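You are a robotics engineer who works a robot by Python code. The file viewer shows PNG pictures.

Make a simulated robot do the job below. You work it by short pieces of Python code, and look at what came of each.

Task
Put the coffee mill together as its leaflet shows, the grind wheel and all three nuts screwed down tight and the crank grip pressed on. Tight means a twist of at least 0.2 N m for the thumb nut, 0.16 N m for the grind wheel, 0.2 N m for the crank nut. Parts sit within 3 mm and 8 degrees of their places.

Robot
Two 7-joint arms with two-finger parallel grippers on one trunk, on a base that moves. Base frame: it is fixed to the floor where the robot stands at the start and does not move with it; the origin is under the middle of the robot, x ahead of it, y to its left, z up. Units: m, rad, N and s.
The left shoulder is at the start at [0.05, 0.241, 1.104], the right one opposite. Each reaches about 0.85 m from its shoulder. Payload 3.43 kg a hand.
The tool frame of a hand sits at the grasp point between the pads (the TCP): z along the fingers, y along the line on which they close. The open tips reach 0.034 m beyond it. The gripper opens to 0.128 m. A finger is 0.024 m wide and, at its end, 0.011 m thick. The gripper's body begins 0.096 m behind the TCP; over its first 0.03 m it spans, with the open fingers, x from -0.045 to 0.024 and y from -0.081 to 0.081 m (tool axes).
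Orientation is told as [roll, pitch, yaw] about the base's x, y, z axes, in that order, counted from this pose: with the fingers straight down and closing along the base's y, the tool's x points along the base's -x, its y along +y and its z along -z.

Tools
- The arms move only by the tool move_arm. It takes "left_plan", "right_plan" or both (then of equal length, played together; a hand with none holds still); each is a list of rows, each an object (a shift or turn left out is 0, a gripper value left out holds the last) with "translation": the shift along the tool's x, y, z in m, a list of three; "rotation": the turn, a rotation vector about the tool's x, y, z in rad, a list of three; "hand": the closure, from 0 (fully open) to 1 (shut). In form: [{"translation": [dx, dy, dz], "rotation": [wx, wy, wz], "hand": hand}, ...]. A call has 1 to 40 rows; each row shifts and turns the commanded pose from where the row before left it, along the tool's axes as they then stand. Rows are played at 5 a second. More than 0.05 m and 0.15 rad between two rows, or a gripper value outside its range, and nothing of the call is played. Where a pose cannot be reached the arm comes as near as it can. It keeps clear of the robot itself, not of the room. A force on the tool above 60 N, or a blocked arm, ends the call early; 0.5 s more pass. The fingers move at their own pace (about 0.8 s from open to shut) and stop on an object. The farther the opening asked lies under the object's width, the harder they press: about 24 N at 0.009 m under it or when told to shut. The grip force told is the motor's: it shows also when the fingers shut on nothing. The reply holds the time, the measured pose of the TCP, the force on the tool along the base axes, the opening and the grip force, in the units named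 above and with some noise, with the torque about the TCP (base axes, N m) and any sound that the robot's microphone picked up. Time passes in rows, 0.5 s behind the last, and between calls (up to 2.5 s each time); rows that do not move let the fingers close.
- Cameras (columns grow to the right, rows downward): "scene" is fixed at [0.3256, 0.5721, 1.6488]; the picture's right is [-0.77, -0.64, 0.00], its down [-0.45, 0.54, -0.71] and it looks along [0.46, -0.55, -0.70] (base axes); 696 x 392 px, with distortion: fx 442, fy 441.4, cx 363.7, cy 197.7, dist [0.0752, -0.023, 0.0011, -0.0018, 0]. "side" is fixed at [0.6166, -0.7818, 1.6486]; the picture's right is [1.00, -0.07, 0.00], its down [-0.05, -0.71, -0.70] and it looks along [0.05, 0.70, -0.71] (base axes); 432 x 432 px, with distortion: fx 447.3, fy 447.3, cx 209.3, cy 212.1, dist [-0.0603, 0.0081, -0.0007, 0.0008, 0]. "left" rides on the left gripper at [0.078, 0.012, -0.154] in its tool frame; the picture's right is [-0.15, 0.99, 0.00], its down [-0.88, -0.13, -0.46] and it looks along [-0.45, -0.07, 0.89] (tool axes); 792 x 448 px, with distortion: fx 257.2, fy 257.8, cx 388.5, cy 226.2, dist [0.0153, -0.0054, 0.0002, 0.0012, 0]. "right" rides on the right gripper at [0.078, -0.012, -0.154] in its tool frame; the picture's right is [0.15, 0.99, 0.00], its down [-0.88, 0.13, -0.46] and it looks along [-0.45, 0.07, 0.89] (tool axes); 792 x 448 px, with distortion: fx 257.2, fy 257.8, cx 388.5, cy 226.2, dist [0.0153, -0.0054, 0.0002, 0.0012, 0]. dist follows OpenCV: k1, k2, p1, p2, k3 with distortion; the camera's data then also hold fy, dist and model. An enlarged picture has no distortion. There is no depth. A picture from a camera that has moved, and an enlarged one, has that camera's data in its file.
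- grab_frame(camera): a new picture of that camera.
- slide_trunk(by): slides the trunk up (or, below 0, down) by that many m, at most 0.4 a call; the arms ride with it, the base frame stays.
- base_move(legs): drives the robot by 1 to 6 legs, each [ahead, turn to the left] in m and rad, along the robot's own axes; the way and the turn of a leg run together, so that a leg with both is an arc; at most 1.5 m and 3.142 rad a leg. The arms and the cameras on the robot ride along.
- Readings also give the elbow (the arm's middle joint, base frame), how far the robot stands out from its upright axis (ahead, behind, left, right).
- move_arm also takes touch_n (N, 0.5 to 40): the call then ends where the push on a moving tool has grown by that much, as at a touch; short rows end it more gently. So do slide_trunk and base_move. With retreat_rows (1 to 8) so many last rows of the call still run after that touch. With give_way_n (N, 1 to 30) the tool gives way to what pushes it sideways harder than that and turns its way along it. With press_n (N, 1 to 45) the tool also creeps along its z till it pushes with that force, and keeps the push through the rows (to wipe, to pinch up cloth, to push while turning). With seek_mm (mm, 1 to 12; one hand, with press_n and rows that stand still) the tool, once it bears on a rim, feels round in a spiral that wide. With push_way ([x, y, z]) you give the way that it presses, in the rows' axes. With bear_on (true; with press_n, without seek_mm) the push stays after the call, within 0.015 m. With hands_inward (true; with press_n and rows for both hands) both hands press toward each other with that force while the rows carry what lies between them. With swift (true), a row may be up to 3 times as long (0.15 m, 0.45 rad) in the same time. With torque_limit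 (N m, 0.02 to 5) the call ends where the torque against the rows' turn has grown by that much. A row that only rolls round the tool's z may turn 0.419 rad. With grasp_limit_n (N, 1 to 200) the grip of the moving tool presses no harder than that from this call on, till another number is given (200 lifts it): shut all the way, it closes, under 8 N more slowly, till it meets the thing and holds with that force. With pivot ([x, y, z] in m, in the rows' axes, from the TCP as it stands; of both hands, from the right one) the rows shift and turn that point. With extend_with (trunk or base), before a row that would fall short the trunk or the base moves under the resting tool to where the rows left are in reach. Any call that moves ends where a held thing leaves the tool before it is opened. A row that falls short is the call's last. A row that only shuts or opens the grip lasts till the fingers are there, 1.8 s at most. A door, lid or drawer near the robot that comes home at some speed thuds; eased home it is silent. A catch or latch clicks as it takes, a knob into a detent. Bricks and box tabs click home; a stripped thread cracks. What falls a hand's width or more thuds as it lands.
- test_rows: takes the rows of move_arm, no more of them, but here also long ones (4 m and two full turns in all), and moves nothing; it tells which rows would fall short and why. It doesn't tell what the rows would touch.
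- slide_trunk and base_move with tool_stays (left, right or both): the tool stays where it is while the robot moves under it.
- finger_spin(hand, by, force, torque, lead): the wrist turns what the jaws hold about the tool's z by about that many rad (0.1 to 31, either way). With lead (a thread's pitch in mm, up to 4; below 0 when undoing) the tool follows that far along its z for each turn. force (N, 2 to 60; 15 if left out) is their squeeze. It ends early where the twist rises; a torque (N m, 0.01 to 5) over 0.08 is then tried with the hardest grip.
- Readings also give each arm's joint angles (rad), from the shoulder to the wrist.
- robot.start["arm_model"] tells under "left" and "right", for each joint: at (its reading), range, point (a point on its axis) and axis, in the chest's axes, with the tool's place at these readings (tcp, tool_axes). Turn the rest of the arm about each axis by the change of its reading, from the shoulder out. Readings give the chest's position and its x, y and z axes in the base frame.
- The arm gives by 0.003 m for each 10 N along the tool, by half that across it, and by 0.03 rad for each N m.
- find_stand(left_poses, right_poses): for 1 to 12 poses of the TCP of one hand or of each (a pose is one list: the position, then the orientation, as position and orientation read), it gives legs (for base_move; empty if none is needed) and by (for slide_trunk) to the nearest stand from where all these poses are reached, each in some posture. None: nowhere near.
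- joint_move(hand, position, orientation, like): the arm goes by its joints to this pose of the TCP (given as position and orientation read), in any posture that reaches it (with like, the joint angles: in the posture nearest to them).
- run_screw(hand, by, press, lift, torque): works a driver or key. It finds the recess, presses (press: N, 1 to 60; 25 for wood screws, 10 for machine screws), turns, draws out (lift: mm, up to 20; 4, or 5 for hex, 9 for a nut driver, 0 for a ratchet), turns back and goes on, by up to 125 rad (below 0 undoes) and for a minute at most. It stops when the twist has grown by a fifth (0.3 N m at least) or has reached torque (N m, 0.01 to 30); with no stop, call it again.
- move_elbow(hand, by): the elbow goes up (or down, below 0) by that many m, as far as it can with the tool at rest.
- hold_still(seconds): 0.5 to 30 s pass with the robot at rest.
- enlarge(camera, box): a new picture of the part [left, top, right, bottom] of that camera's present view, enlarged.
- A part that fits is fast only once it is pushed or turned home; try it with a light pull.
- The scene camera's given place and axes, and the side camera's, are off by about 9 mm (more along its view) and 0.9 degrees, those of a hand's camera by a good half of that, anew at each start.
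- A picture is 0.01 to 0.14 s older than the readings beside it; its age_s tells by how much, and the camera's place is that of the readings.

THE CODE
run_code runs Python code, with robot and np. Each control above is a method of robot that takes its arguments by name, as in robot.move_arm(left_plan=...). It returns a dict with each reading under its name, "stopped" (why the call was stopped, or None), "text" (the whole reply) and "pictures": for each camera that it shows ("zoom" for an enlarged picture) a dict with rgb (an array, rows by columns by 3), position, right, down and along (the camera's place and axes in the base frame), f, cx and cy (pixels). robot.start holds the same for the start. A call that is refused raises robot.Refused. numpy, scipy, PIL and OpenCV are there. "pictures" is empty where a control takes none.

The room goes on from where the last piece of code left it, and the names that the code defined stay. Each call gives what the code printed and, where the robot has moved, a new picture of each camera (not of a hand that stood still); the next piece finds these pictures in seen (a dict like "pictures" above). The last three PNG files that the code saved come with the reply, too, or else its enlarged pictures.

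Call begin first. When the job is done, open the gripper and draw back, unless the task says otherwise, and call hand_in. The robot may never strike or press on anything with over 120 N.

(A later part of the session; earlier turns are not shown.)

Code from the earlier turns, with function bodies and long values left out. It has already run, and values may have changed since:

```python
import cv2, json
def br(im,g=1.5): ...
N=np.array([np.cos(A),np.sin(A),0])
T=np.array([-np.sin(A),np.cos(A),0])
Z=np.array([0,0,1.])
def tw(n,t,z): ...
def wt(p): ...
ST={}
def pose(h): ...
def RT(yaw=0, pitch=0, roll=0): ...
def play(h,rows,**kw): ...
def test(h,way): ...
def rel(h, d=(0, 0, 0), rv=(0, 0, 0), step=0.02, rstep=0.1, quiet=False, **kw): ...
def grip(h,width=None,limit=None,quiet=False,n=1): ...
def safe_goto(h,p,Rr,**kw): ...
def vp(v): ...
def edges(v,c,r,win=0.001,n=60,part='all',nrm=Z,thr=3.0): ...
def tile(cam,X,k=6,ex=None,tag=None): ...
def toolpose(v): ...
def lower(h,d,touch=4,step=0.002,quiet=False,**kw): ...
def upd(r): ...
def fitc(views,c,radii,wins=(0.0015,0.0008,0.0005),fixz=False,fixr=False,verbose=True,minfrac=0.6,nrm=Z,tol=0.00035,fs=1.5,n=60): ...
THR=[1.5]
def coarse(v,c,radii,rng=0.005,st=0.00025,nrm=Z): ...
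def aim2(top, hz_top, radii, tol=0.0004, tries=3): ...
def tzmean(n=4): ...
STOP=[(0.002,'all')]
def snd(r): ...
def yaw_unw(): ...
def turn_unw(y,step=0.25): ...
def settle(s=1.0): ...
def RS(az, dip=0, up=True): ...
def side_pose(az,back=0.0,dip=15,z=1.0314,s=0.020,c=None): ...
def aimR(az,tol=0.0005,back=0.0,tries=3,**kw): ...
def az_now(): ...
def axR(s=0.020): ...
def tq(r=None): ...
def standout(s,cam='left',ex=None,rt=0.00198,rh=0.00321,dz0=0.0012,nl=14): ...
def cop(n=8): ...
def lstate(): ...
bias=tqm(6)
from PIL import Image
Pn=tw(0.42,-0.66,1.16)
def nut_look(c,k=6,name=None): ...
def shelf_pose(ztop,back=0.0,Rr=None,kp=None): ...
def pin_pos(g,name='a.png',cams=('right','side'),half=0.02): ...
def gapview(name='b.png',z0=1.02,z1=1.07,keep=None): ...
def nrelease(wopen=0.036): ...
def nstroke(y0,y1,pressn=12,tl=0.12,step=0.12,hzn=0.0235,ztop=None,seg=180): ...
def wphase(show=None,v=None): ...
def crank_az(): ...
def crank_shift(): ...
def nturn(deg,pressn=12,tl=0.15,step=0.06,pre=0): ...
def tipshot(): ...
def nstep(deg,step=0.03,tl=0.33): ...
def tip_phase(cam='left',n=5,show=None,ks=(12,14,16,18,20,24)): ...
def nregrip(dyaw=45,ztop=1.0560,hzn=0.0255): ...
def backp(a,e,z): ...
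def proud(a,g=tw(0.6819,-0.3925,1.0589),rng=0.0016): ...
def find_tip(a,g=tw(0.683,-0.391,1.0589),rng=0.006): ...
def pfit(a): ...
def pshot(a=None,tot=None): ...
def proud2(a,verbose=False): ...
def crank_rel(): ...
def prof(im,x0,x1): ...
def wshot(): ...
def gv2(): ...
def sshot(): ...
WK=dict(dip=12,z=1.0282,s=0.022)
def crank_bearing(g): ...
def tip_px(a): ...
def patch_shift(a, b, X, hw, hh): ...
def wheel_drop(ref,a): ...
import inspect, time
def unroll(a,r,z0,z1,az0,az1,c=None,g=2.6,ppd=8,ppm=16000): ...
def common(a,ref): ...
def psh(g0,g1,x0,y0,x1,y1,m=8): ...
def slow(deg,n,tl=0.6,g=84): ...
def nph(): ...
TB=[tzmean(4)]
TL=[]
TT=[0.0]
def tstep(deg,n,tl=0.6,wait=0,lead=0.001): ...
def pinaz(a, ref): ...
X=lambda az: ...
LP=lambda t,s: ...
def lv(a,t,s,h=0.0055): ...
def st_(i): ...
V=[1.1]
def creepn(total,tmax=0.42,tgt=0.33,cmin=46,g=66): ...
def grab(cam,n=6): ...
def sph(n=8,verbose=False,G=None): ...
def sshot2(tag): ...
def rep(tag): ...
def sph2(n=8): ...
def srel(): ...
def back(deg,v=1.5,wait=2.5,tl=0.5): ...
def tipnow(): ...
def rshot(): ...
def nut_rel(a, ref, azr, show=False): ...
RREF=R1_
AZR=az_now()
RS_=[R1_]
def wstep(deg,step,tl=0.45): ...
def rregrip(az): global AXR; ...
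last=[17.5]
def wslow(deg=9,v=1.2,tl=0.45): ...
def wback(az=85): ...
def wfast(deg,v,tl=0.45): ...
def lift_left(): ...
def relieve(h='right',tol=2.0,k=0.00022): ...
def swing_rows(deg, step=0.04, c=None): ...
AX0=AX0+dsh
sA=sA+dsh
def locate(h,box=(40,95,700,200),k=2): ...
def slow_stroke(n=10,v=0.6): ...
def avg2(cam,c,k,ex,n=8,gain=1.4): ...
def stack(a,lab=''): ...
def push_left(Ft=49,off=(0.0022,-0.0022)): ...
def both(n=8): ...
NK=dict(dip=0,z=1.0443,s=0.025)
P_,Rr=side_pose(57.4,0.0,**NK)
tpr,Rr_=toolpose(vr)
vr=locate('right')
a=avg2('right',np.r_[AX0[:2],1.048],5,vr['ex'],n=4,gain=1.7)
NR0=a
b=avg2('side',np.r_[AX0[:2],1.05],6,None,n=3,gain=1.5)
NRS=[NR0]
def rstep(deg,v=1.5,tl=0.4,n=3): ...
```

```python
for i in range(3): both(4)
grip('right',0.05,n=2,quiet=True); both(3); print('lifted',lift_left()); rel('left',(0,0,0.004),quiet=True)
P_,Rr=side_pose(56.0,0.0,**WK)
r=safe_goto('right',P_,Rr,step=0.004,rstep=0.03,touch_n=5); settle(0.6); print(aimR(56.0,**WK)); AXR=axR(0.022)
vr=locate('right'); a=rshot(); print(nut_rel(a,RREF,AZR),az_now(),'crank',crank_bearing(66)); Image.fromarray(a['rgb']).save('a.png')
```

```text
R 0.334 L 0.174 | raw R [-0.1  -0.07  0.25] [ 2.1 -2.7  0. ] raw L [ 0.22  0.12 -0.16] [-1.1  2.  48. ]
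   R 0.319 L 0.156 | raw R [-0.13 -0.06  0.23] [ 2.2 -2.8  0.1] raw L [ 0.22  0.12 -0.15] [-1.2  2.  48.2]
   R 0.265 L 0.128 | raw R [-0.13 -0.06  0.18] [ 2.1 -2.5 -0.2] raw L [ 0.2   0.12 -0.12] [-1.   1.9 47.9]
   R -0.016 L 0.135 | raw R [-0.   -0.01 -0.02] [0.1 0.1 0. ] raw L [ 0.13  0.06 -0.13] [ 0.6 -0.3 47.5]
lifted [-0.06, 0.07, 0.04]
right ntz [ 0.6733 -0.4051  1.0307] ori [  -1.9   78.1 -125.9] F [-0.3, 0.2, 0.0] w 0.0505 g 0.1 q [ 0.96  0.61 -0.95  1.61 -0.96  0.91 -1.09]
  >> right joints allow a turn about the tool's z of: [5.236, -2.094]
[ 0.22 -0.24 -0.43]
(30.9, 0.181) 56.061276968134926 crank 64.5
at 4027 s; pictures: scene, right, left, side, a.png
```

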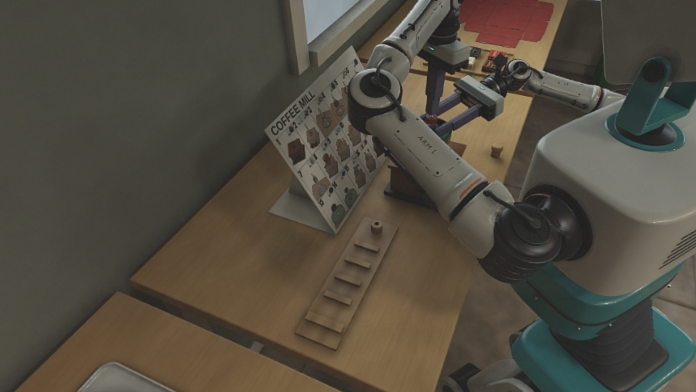

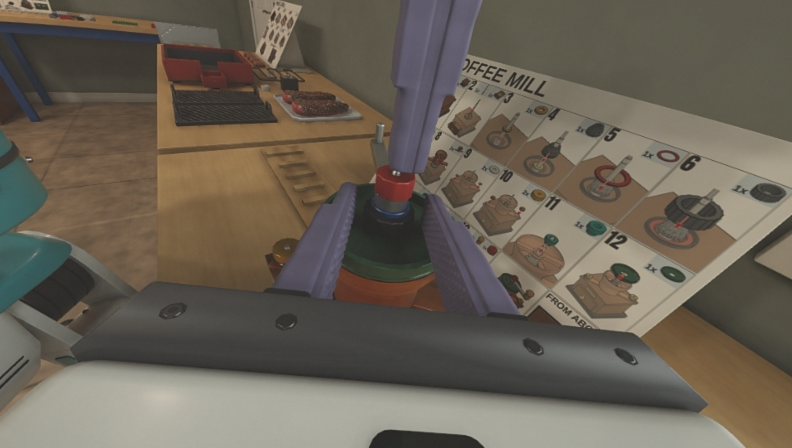

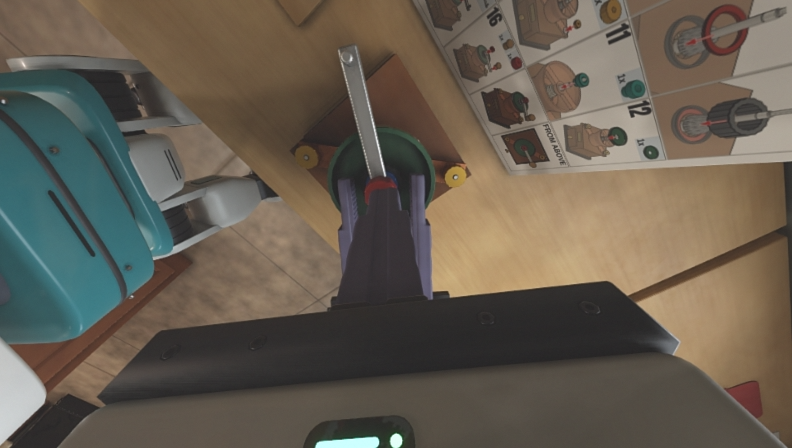

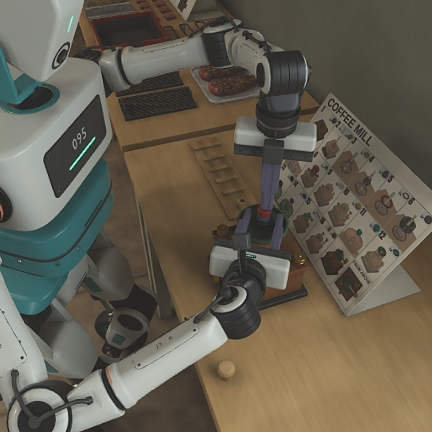

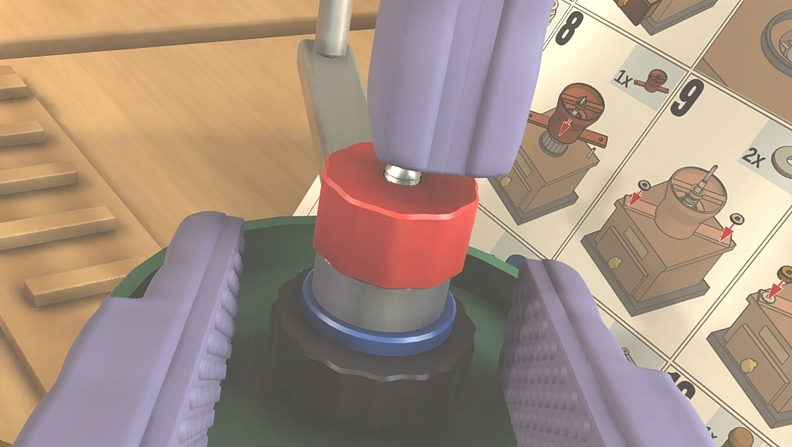

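```python
play('right',swing_rows(az_now()-48.5,0.04)); settle(0.6); print(aimR(48.5,**WK)); AXR=axR(0.022); grip('right',None,limit=60,n=2,quiet=True); print('w',ST['right_width'],ST['right_mean force'])
print(push_left(49,off=(0.0027,-0.0005))); lstate(); both(3); vr=locate('right'); last[0]=nut_rel(rshot(),RREF,AZR)[0]; print(last)
for i in range(5):
    t,s,d=wslow(1.3,1.3,tl=0.4); o=both(3)
    if s or o[0]>0.35 or o[1]>0.185 or np.hypot(*ST['right_contact_force'][:2])>8: break
both(3); Image.fromarray(RS_[-1]['rgb']).save('a.png')
```

```text
[ 0.43 -0.32 -0.4 ]
w 0.0341 [0.05, 0.1, -0.06]
[-1.13, 1.74, 48.84]
tips [ 0.6844 -0.3891  1.0586] lean [   1.02   -0.88 -119.22] cop (array([-1.4,  3.4]), array([-0.5,  2.2, 49.4]))
   R 0.031 L 0.040 | raw R [-0.03 -0.13 -0.05] [ 2.8 -2.  -0.3] raw L [ 0.17  0.12 -0.04] [-1.2  1.9 49.2]
[3.2]
az 47.8 R 0.40 L 0.24 nut (3.3, 0.202) FR [2.8, -3.7, 0.4] FL [-1.0, 2.2, 49.5] w 0.0341 []
     wheel on shaft +0.1, in all 107.7
   R 0.329 L 0.163 | raw R [-0.14 -0.1   0.25] [ 2.2 -3.6  0.1] raw L [ 0.19  0.14 -0.16] [-1.   2.2 49.5]
az 46.3 R 0.39 L 0.21 nut (3.7, 0.199) FR [2.6, -3.0, 0.2] FL [-0.4, 2.4, 49.8] w 0.0341 []
     wheel on shaft +0.4, in all 108.1
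   R 0.332 L 0.180 | raw R [-0.15 -0.1   0.25] [ 2.  -3.4 -0.2] raw L [ 0.2   0.13 -0.18] [-1.   2.2 49.5]
az 45.0 R 0.34 L 0.18 nut (3.4, 0.195) FR [2.0, -3.4, -0.2] FL [-1.4, 2.4, 50.1] w 0.0341 []
     wheel on shaft +-0.3, in all 107.8
   R 0.340 L 0.180 | raw R [-0.11 -0.08  0.26] [ 2.  -3.5  0. ] raw L [ 0.18  0.15 -0.18] [-0.8  2.1 49.2]
az 43.8 R 0.43 L 0.20 nut (3.6, 0.196) FR [2.9, -3.3, 0.0] FL [-0.8, 1.2, 49.7] w 0.0341 []
     wheel on shaft +0.2, in all 108.0
   R 0.327 L 0.200 | raw R [-0.14 -0.09  0.23] [ 2.5 -3.5  0.1] raw L [ 0.19  0.13 -0.2 ] [-1.2  1.9 49.4]
   R 0.337 L 0.190 | raw R [-0.14 -0.08  0.25] [ 2.3 -3.4  0. ] raw L [ 0.21  0.16 -0.19] [-1.   1.9 49.6]
at 4055 s; pictures: scene, right, left, side, a.png
```

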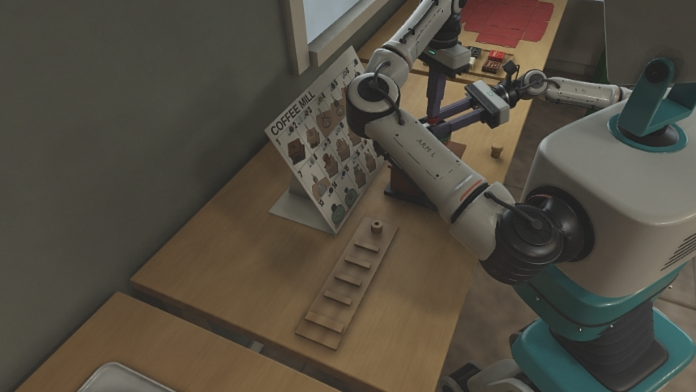

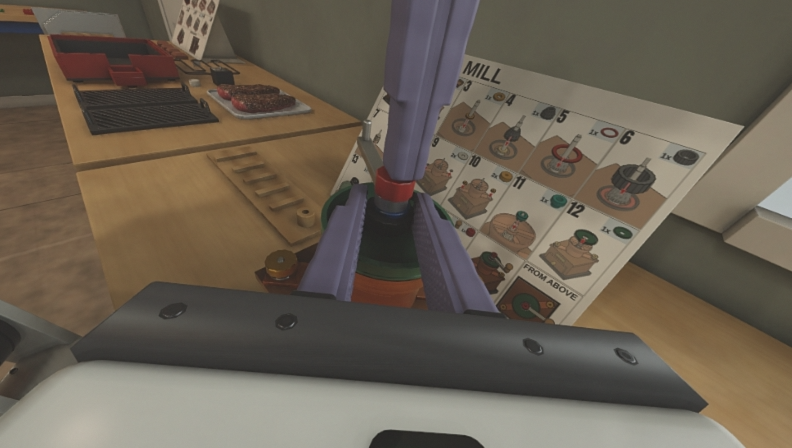

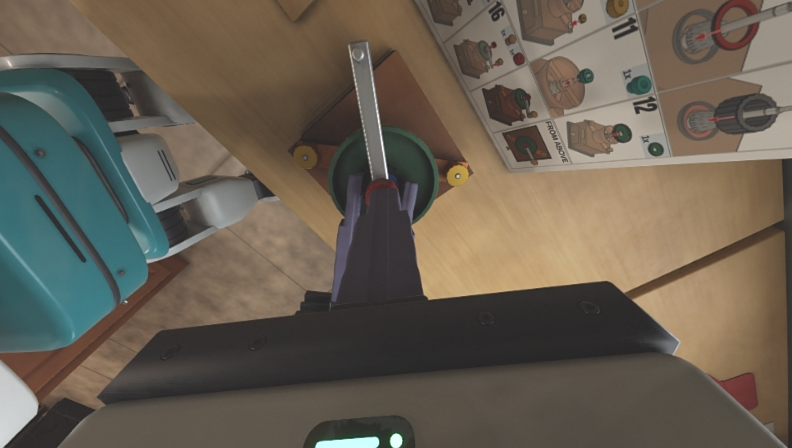

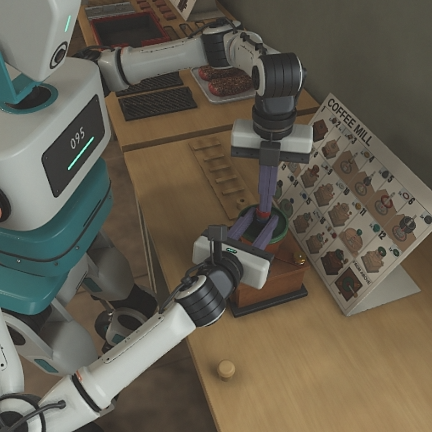

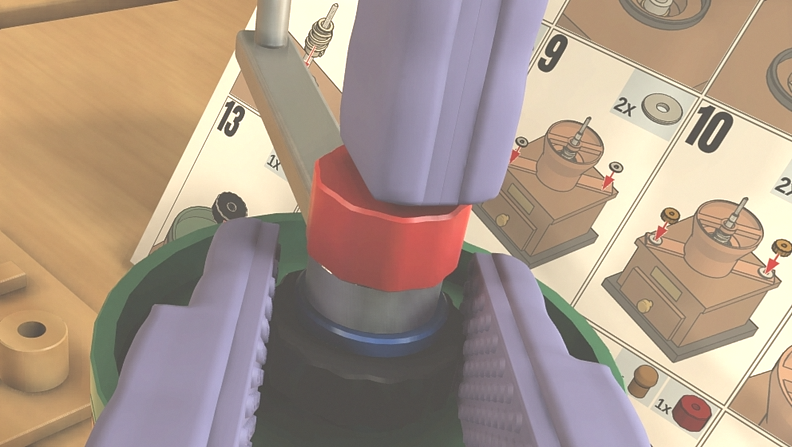

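```python
grip('right',0.05,n=2,quiet=True); print('lifted',lift_left()); rel('left',(0,0,0.025),step=0.01,quiet=True); grip('left',0.033,n=1,quiet=True)
r=safe_goto('right',*side_pose(az_now(),0.135,**WK),step=0.012,touch_n=6); assert not r['stopped']
print(wt(Pn)); r=safe_goto('right',Pn,RS(35,30),via=[(tw(0.50,-0.58,1.11),RS(40,20))],step=0.025)
settle(0.5); print('crank',crank_bearing(60))
safe_goto('left',np.r_[sA[:2],1.118],RT(-45),quiet=True)
r=safe_goto('left',np.r_[sA[:2],1.0],RT(-45),step=0.012,touch_n=4); settle(0.6)
print(aim2(sA,0.038,STOP)); standout(sA)
```

```text
lifted [-0.11, -0.16, 0.51]
right ntz [ 0.5707 -0.4924  1.0629] ori [   2.3   78.  -134.4] F [0.6, -0.1, -0.2] w 0.0502 g 0.1 q [ 0.77  1.09 -0.77  1.96 -0.81  0.76 -1.08]
  >> right joints allow a turn about the tool's z of: [5.061, -2.094]
[ 0.42 -0.66  1.16]
right ntz [ 0.4195 -0.661   1.1597] ori [  -0.8   60.  -145.5] F [-0.1, -0.3, -0.3] w 0.0502 g 0.2 q [ 0.91  1.52 -0.53  1.7  -0.67  1.37 -0.96]
  >> right joints allow a turn about the tool's z of: [3.84, -2.443]
crank 60.2
left ntz [ 0.6228 -0.3271  0.9985] ori [ -0.2   0.1 -45. ] F [0.6, -0.4, -0.8] w 0.0329 g 0.1 q [ 1.86  0.42 -1.68  1.83  1.83 -1.51  1.21]
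  >> left joints allow a turn about the tool's z of: [4.189, -2.269]
[ 0.37 -0.08  0.15]
left tip r 1.98 dz 1.40 r 3.31 inl 0.69
at 4085 s; pictures: scene, right, left, side, 7864_zoom.png, 7865_zoom.png, 7866_zoom.png
```

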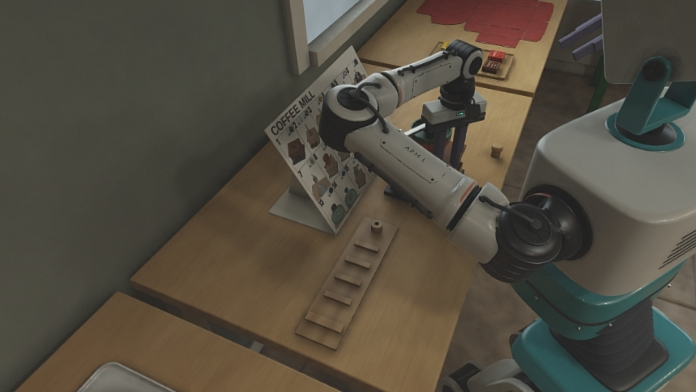

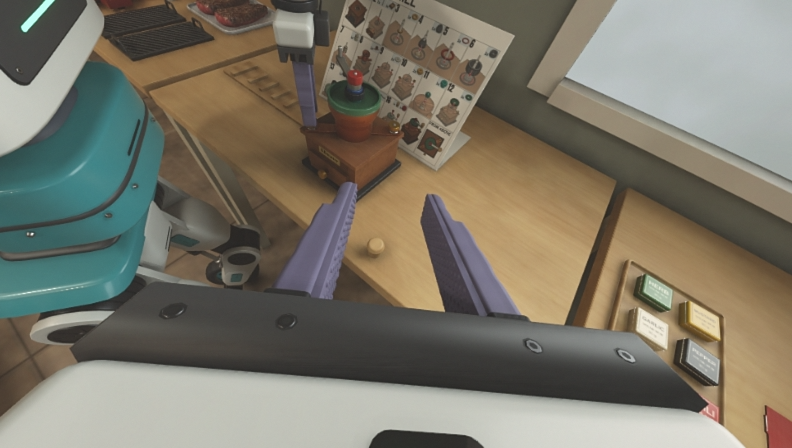

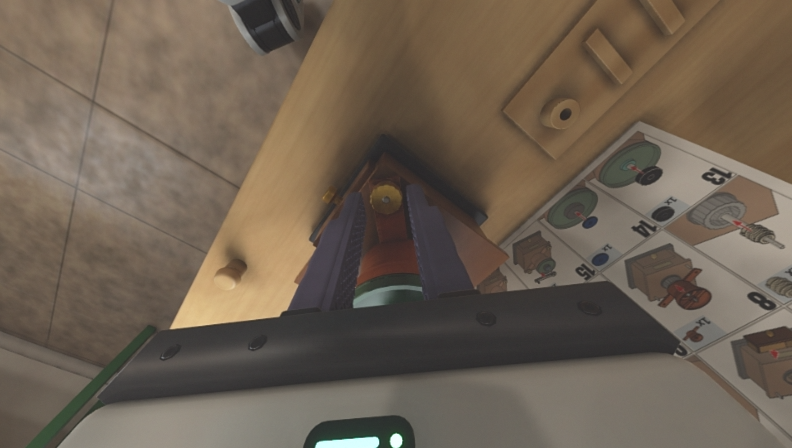

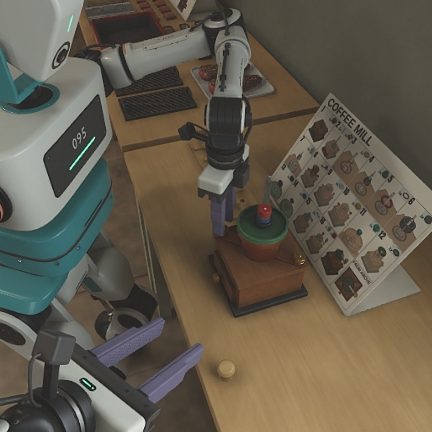

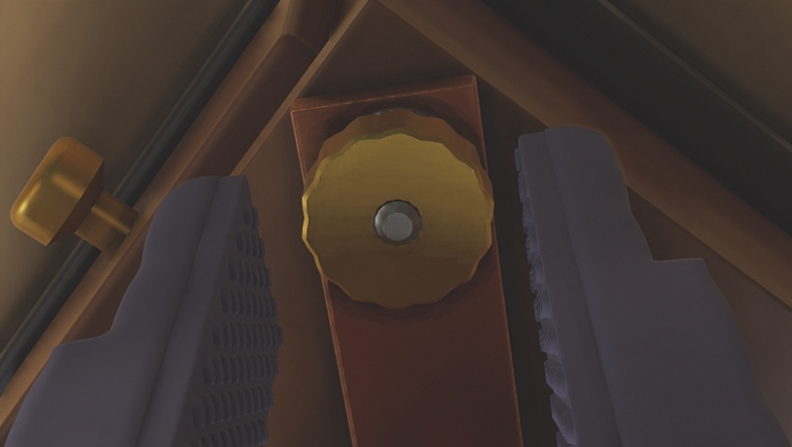

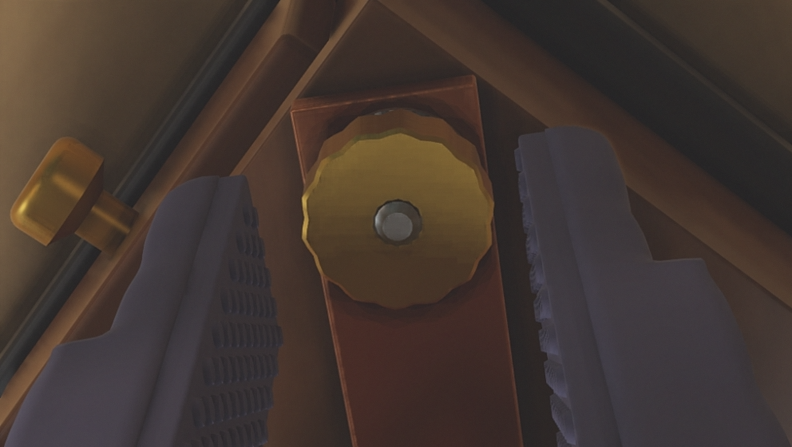

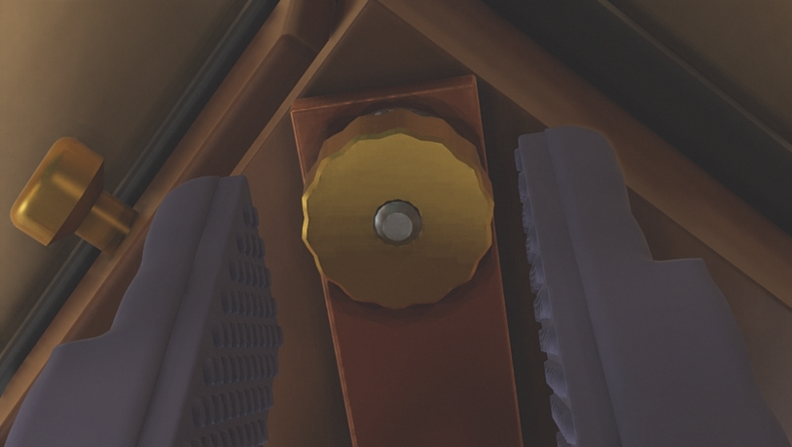

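```python
def tgrip(s,yaw):
    grip('left',0.033,n=1,quiet=True); turn_unw(yaw,0.15); settle(0.5)
    dz=0.9842-pose('left')[0][2]
    if dz<-0.003:
        r=lower('left',-dz,touch=3,step=0.003,quiet=True); assert not r['stopped']; settle(0.5)
    e=aim2(s,0.022,STOP); TB[0]=tzmean(4); grip('left',None,limit=60,n=2,quiet=True); print('grip yaw %.0f'%yaw_unw(),e,'w',ST['left_width'],ST['left_mean force'],'bias %.3f'%TB[0])
def tcreep(ymin,tgt=0.33,seg=6):
    k=0
    while yaw_unw()-ymin>2:
        deg=min(seg,yaw_unw()-ymin,V[0]*8); n=int(min(40,max(3,round(deg/V[0]*5)))); k+=1
        t,ts,r=tstep(deg,n,0.42,wait=0,lead=0.0)
        s=[x for x in snd(r) if 'joints allow' not in x]
        if t>0.385 or s or k%4==0 or ST['left_width']>0.0240:
            settle(2.5); ts=tzmean(4)-TB[0]; print('      rest %.3f'%ts,'w',ST['left_width'])
            if ts>0.22 or s: return 'stands'
            if ST['left_width']>0.0240 and k>2: return 'pads'
        V[0]=float(np.clip(V[0]*(1+2.0*(tgt-t)),0.5,2.0))
    return 'end'
TT[0]=0.0; V[0]=1.6; tgrip(sA,-8); print(tcreep(-70))
```

```text
went down 17.8 of 16.4 mm
grip yaw -8 [-0.29  0.01  0.83] w 0.0232 [0.13, -0.1, -0.16] bias -0.015
tot 5.8 yaw -13.7 v 1.6 dyn 0.29  w 0.0233 [-0.7, -0.3, 0.8] []
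tot 11.3 yaw -19.2 v 1.8 dyn 0.40  w 0.0233 [0.8, 1.1, -0.6] []
      rest 0.115 w 0.0233
tot 16.7 yaw -25.3 v 1.5 dyn 0.28  w 0.0233 [-0.9, -0.5, -1.1] []
tot 22.6 yaw -31.1 v 1.7 dyn 0.36  w 0.0233 [1.5, -1.4, 0.1] []
      rest 0.130 w 0.0233
tot 28.4 yaw -37.6 v 1.6 dyn 0.32  w 0.0233 [0.2, 0.2, -0.4] []
tot 34.4 yaw -43.6 v 1.6 dyn 0.30  w 0.0241 [1.6, -1.4, 0.7] []
      rest 0.148 w 0.0241
pads
at 4136 s; pictures: scene, left, side, 7873_zoom.png
```

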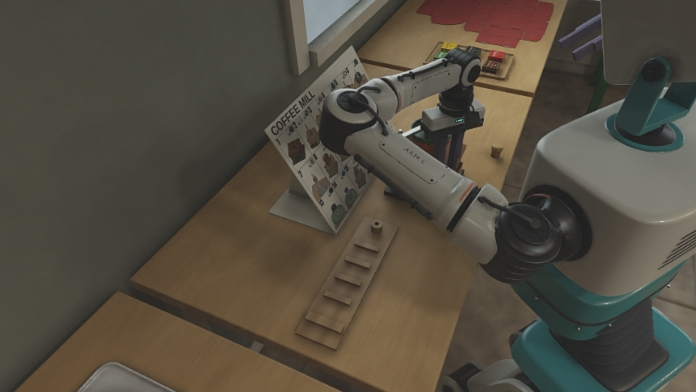

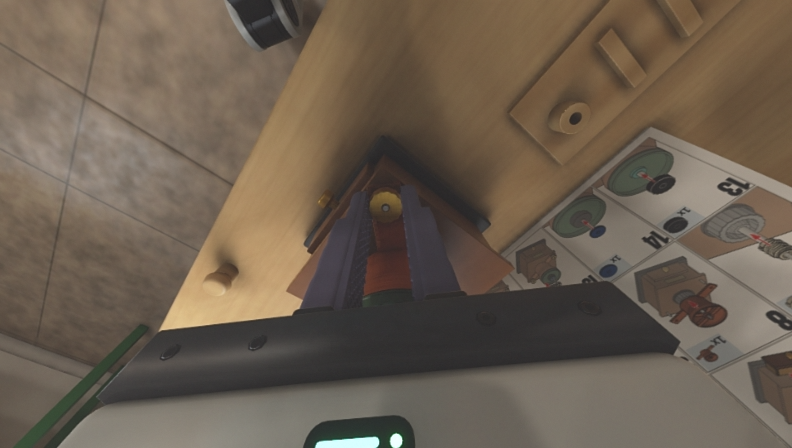

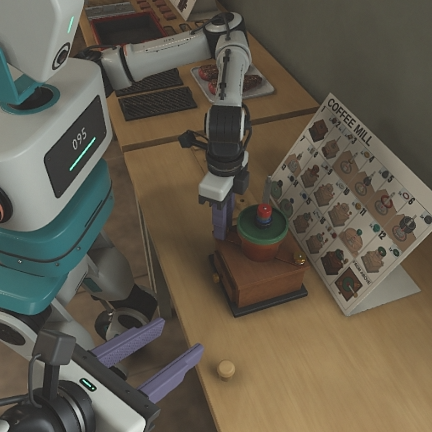

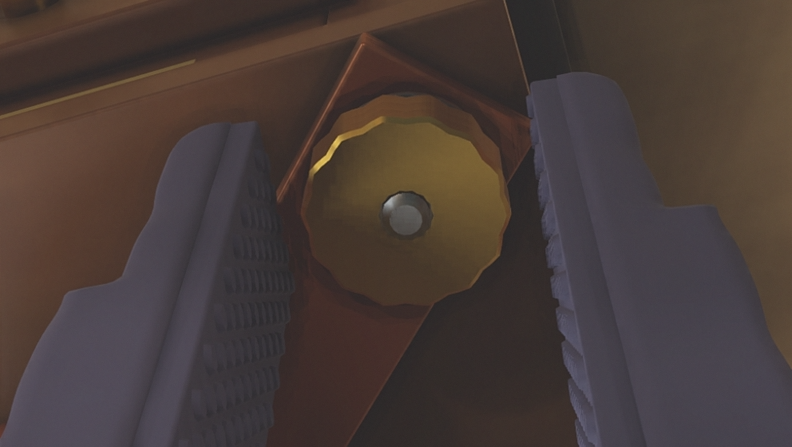

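```python
tgrip(sA,-36.5)
def tsmall(n=6,deg=1.5,goal=0.30):
    for i in range(n):
        t,ts,r=tstep(deg,6,0.45,wait=0,lead=0.0); a_=[round(tzmean(3)-TB[0],3) for j in range(3)]; print('      rest',a_,'w',ST['left_width'])
        if a_[-1]>goal or ST['left_width']>0.0238 or [x for x in snd(r) if 'joints allow' not in x]: break
tsmall()
```

```text
grip yaw -37 [-0.11 -0.03 -0.49] w 0.0234 [-0.09, -0.03, -0.14] bias 0.003
tot 35.4 yaw -37.6 v 1.2 dyn 0.23  w 0.0234 [0.0, -0.2, -0.3] []
      rest [0.117, 0.114, 0.091] w 0.0234
tot 36.6 yaw -39.0 v 1.2 dyn 0.25  w 0.0234 [-1.1, -0.5, 0.6] []
      rest [0.128, 0.097, 0.107] w 0.0234
tot 37.7 yaw -40.4 v 1.2 dyn 0.25  w 0.0234 [-0.5, -0.7, 0.3] []
      rest [0.144, 0.134, 0.114] w 0.0234
tot 39.0 yaw -41.9 v 1.2 dyn 0.31  w 0.0235 [-1.3, 0.9, 0.5] []
      rest [0.144, 0.098, 0.114] w 0.0234
tot 39.8 yaw -43.3 v 1.2 dyn 0.18  w 0.0235 [0.4, 0.7, -0.5] []
      rest [0.144, 0.134, 0.141] w 0.0235
tot 41.0 yaw -44.9 v 1.2 dyn 0.29  w 0.0235 [-0.8, 1.0, -0.2] []
      rest [0.151, 0.104, 0.131] w 0.0235
at 4179 s; pictures: scene, side, 7904_zoom.png, 7907_zoom.png
```

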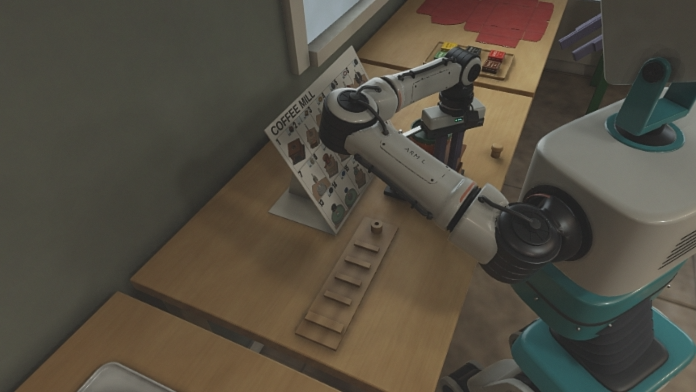

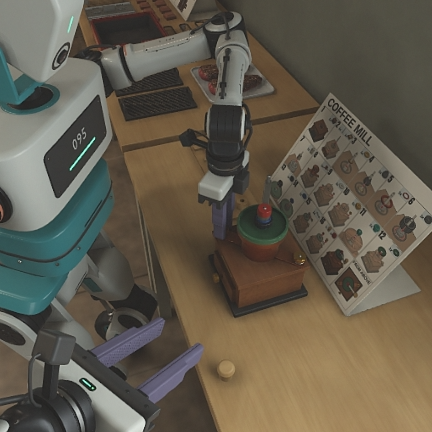

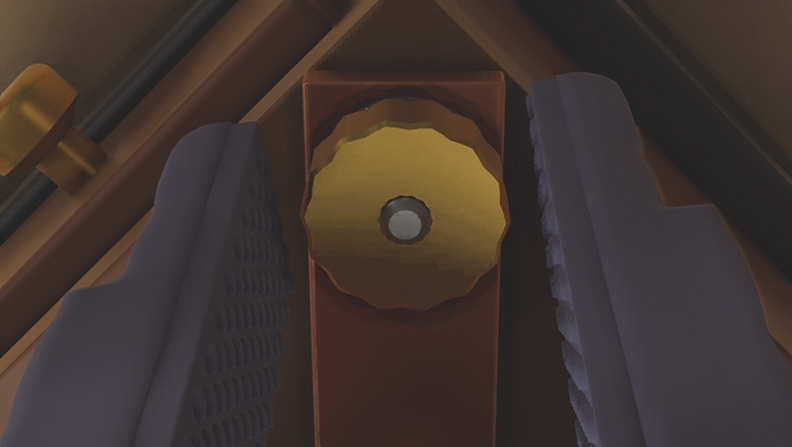

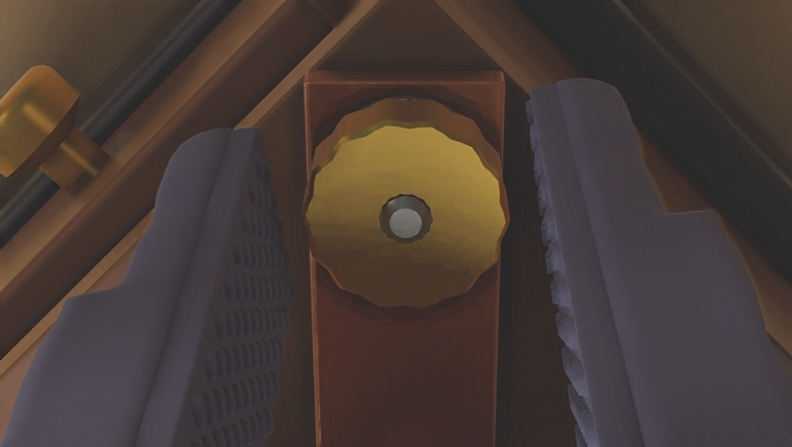

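```python
def tcreep(ymin,tgt=0.30,goal=0.24):
    k=0; ts_=[]
    while yaw_unw()-ymin>1.5:
        deg=min(yaw_unw()-ymin,V[0]*8); n=int(min(40,max(3,round(deg/V[0]*5)))); k+=1
        y0=yaw_unw(); r=upd(robot.move_arm(left_plan=[{'rotation':[0,0,round(np.radians(deg)/n,4)]}]*n,torque_limit=0.42)); t=r['left_torque'][2]-TB[0]; TT[0]+=y0-yaw_unw(); ts_.append(round(t,2))
        s=[x[:80] for x in snd(r) if 'joints allow' not in x]; w=ST['left_width']
        if np.hypot(*r['left_contact_force'][:2])>6: print(r['left_contact_force']); return 'side force'
        if s or k%3==0 or w>0.0238 or t>0.37 or yaw_unw()-ymin<=1.5:
            settle(3.0); ts=tzmean(5)-TB[0]; print('tot %.0f yaw %.0f v %.2f'%(TT[0],yaw_unw(),V[0]),ts_,'rest %.3f'%ts,'w',w,s); ts_=[]; TL.append((TT[0],V[0],t,ts,w))
            if ts>goal or s: return 'stands'
            if w>0.0238: return 'pads'
        V[0]=float(np.clip(V[0]*(1+2.0*(tgt-t)),0.35,1.6))
    return 'end'
V[0]=1.1; o=tcreep(-62); print(o)
if o=='end':
    tgrip(sA,yaw_unw()+46); o=tcreep(-62); print(o)
```

```text
tot 58 yaw -62 v 1.04 [0.33, 0.3] rest 0.147 w 0.0234 []
end
grip yaw -16 [ 0.01 -0.58 -1.15] w 0.0232 [-0.2, 0.38, 0.18] bias 0.013
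tot 84 yaw -43 v 1.27 [0.27, 0.23, 0.24] rest 0.126 w 0.0244 []
pads
at 4250 s; pictures: scene, side, 7985_zoom.png, 7988_zoom.png, 7991_zoom.png
```

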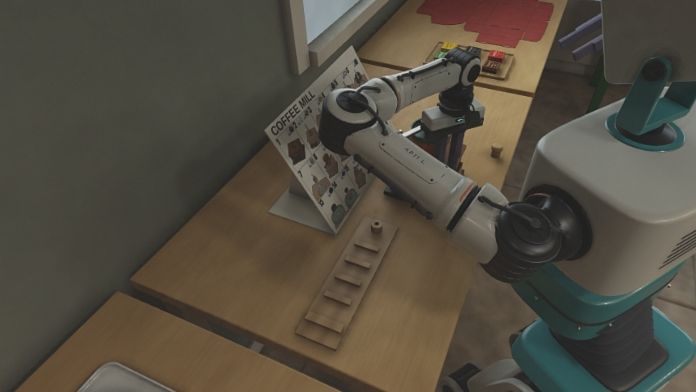

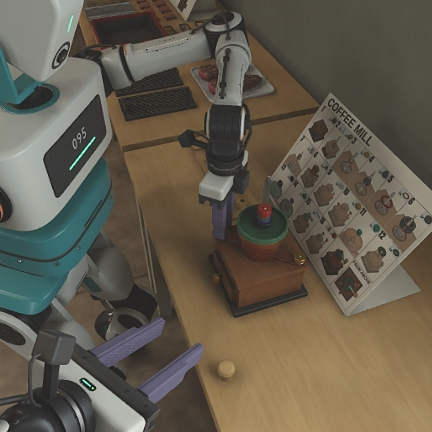

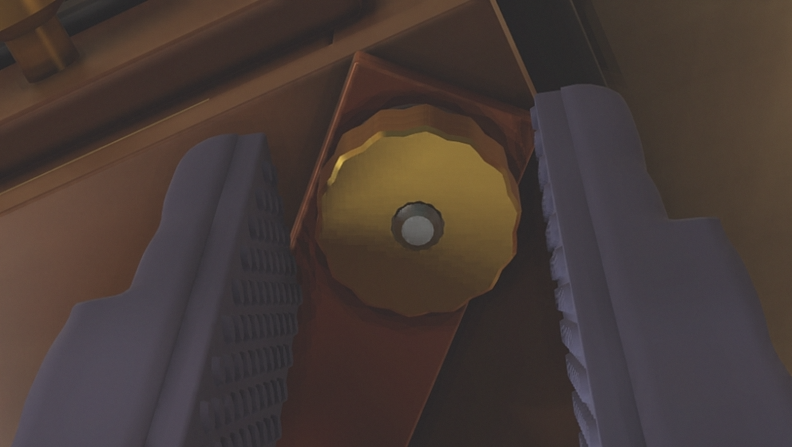

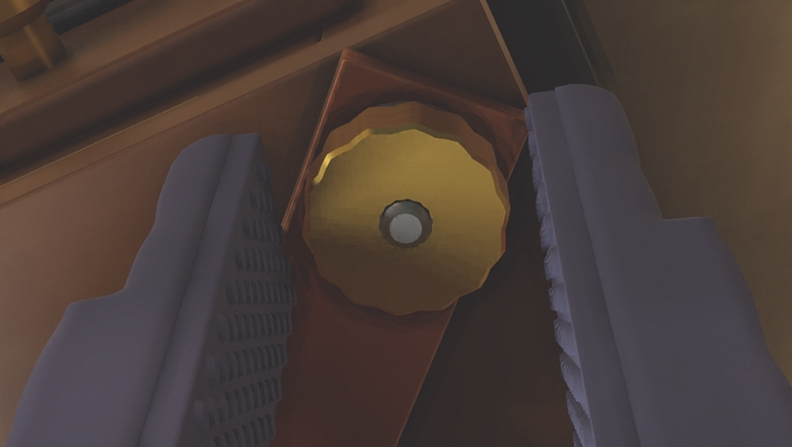

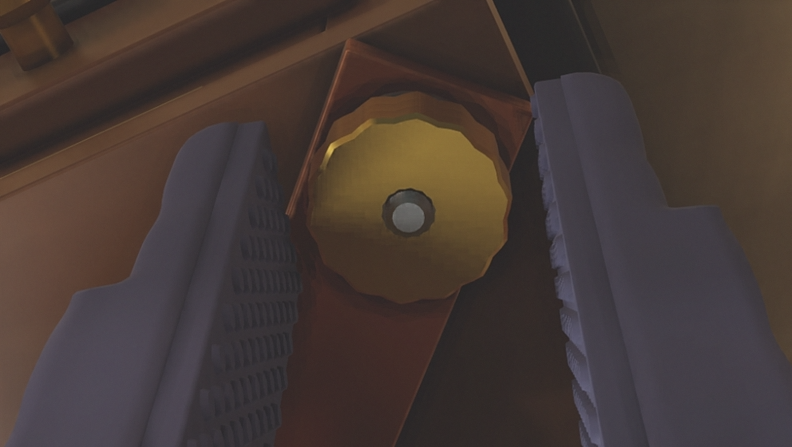

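```python
def tphase(s):
    a=avg2('left',s,6,None,n=3,gain=1.5); th=THR[0]; THR[0]=1.5
    cc,_,g=fitc([a],coarse(a,s,STOP,0.003),STOP,wins=(0.0006,0.0004),fixz=True,fixr=True,minfrac=0.4,verbose=False); c=cc-Z*0.0015
    e=edges(a,c,0.0122,0.0008,n=500,thr=1.5); THR[0]=th; X=backp(a,e,c[2])-c; p_=vp(a)[0]; hv=(c-p_)*[1,1,0]; hv/=np.linalg.norm(hv); X=X[(X@hv)/np.linalg.norm(X[:,:2],axis=1)>0.6]
    t_=np.arctan2(X@T,X@N); r_=np.hypot(X@T,X@N)*1000; M=np.column_stack([np.ones_like(t_),np.cos(t_),np.sin(t_),np.cos(14*t_),np.sin(14*t_)]); w=np.ones(len(t_))
    for i in range(4): x=np.linalg.lstsq(M*w[:,None],r_*w,rcond=None)[0]; w=1/np.sqrt(1+((r_-M@x)/0.08)**2)
    return round(float(np.degrees(np.arctan2(x[4],x[3]))/14%(360/14)),1),round(float(np.hypot(x[3],x[4])),2)
tgrip(sA,-35.0); print(tphase(sA))
def tsmall(s,n=6,deg=1.5,goal=0.28):
    for i in range(n):
        t,ts,r=tstep(deg,8,0.45,wait=0,lead=0.0); a_=[round(tzmean(3)-TB[0],3) for j in range(2)]; print('      rest',a_,'w',ST['left_width'],'nut',tphase(s))
        if a_[-1]>goal or ST['left_width']>0.0238 or [x for x in snd(r) if 'joints allow' not in x]: break
tsmall(sA)
```

```text
grip yaw -35 [-0.76 -0.04  0.96] w 0.0233 [0.22, 0.31, -0.15] bias 0.005
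(4.2, 0.26)
tot 85.5 yaw -35.8 v 0.9 dyn 0.33  w 0.0238 [1.8, 2.5, 0.1] []
      rest [0.188, 0.145] w 0.0238 nut (2.9, 0.26)
tot 86.6 yaw -37.2 v 0.9 dyn 0.24  w 0.0238 [2.5, 1.7, 0.1] []
      rest [0.185, 0.148] w 0.0238 nut (1.9, 0.26)
tot 88.2 yaw -39.0 v 0.9 dyn 0.17  w 0.0239 [0.0, 0.6, 0.0] []
      rest [0.165, 0.168] w 0.0239 nut (0.6, 0.26)
at 4275 s; pictures: scene, left, side, 8056_zoom.png, 8057_zoom.png, 8058_zoom.png
```

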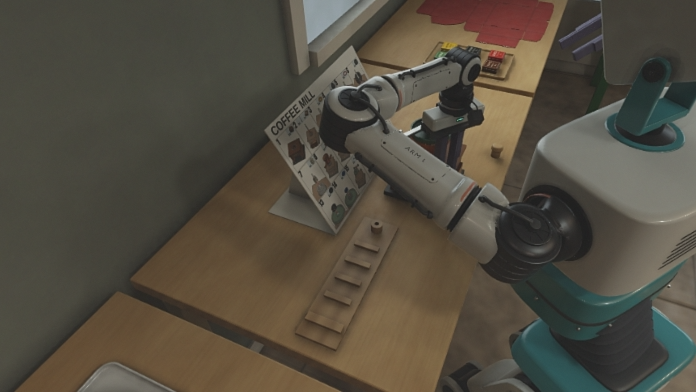

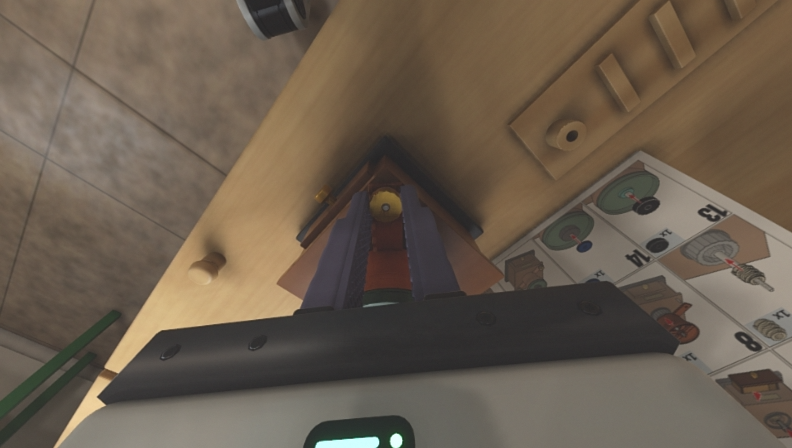

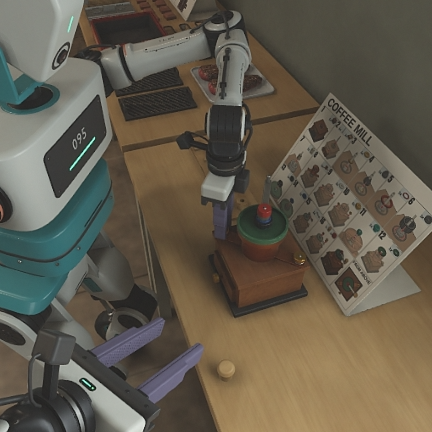

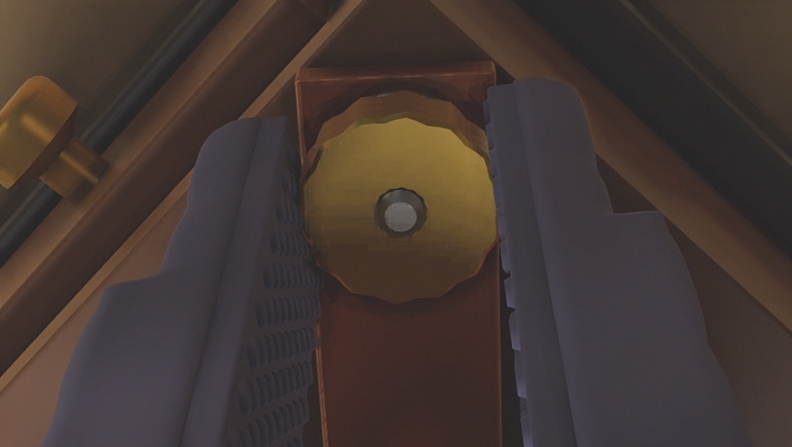

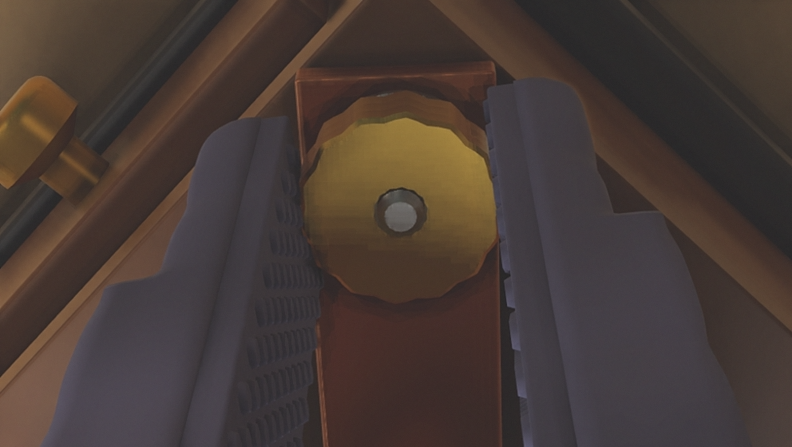

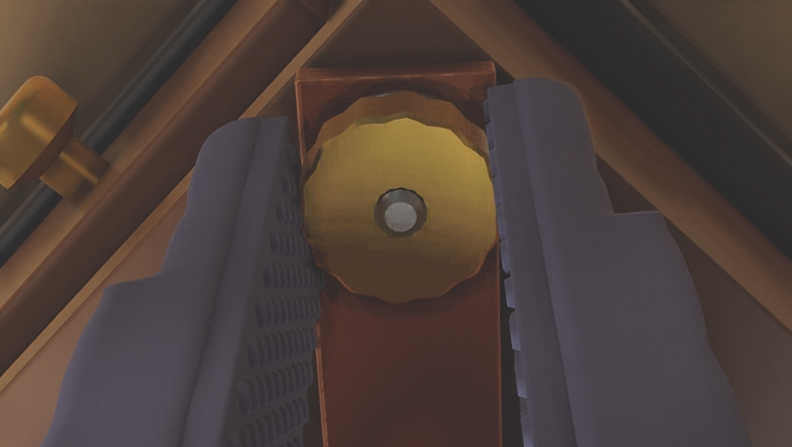

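```python
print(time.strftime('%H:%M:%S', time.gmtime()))
PER=360/14
def tlag(s): return (tphase(s)[0]-yaw_unw())%PER
def tcreep(s,ymin,tgt=0.31,goal=0.24):
    k=0; ts_=[]; l0=tlag(s); slip=0
    while yaw_unw()-ymin>1.5:
        deg=min(yaw_unw()-ymin,V[0]*8); n=int(min(40,max(3,round(deg/V[0]*5)))); k+=1
        y0=yaw_unw(); r=upd(robot.move_arm(left_plan=[{'rotation':[0,0,round(np.radians(deg)/n,4)]}]*n,torque_limit=0.42)); t=r['left_torque'][2]-TB[0]; TT[0]+=y0-yaw_unw(); ts_.append(round(t,2))
        sd=[x[:80] for x in snd(r) if 'joints allow' not in x]; w=ST['left_width']; slip=(tlag(s)-l0+5)%PER-5
        if np.hypot(*r['left_contact_force'][:2])>6: print(r['left_contact_force']); return 'side force',slip
        if sd or k%3==0 or slip>3 or t>0.38 or yaw_unw()-ymin<=1.5:
            settle(3.0); ts=tzmean(5)-TB[0]; print('tot %.0f yaw %.0f v %.2f'%(TT[0]-slip,yaw_unw(),V[0]),ts_,'rest %.3f'%ts,'slip %.1f'%slip,'w',w,sd); ts_=[]; TL.append((TT[0]-slip,V[0],t,ts,w))
            if ts>goal or sd: return 'stands',slip
            if slip>3: TT[0]-=slip; return 'pads',slip
        V[0]=float(np.clip(V[0]*(1+1.5*(tgt-t)),0.35,1.3))
    TT[0]-=slip; return 'end',slip
V[0]=0.9; TT[0]=75.0; o,sl=tcreep(sA,-62); print(o,sl)
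for j in range(2):
    if o!='end': break
    tgrip(sA,yaw_unw()+45+sl+1.0); o,sl=tcreep(sA,-62); print(o,sl)
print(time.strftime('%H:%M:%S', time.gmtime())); Image.fromarray(br(tile('left',sA,6)['rgb'],1.5)).save('a.png')
```

```text
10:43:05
tot 79 yaw -46 v 0.90 [0.28] rest 0.161 slip 3.1 w 0.024 []
pads 3.0612078272841643
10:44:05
at 4289 s; pictures: scene, left, side, a.png
```

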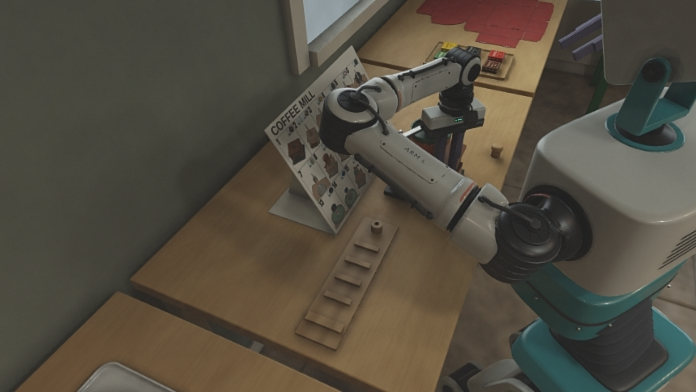

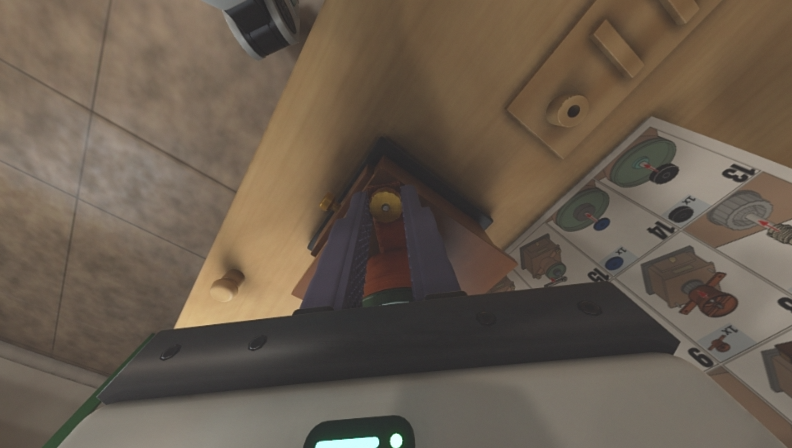

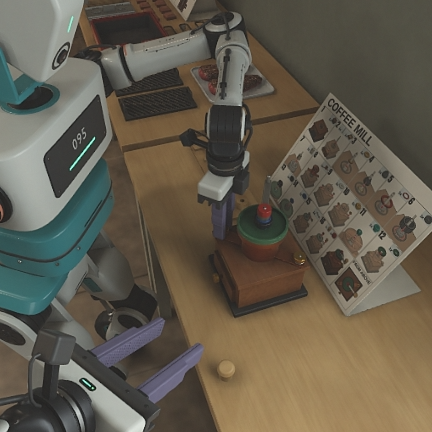

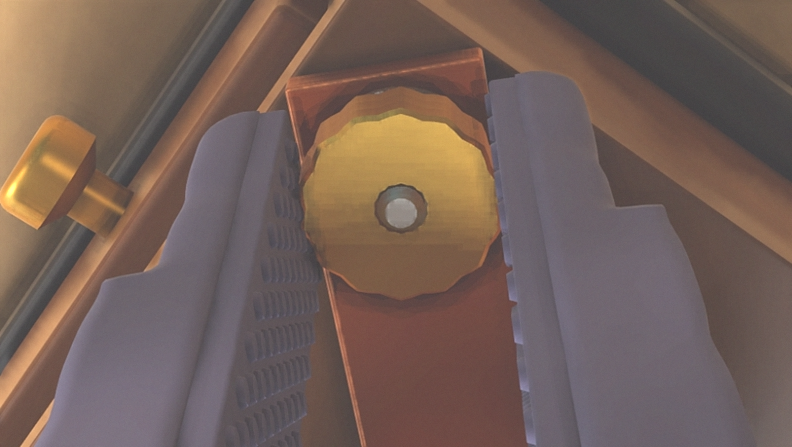

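```python
exec(inspect.getsource(tphase).replace('n=3,gain','n=1,gain'))
t0=time.time(); print(ST['left_finger_force']); tgrip(sA,-39.0); print('lag %.1f'%tlag(sA),ST['left_finger_force'])
for i in range(5):
    t,ts,r=tstep(3.2,32,0.45,wait=0,lead=0.0); print('      lag %.1f'%tlag(sA),'g',ST['left_finger_force'])
    if ST['left_width']>0.0241: break
settle(3); print('rest',tzmean(5)-TB[0],time.time()-t0); Image.fromarray(br(tile('left',sA,6)['rgb'],1.5)).save('a.png')
```

```text
23.8
grip yaw -39 [-0.67 -0.01 -0.28] w 0.0235 [0.19, -0.1, 0.19] bias 0.000
lag 9.7 23.7
tot 81.1 yaw -41.3 v 0.5 dyn 0.22  w 0.0235 [-0.3, -1.1, -0.1] []
      lag 10.5 g 24.0
tot 84.3 yaw -44.5 v 0.5 dyn 0.39  w 0.0235 [0.3, 0.2, -0.2] []
      lag 13.2 g 24.2
tot 87.7 yaw -47.9 v 0.5 dyn 0.34  w 0.0243 [0.2, 0.0, 0.2] []
      lag 16.9 g 24.2
rest 0.274 135.633367061615
at 4328 s; pictures: scene, side, a.png
```

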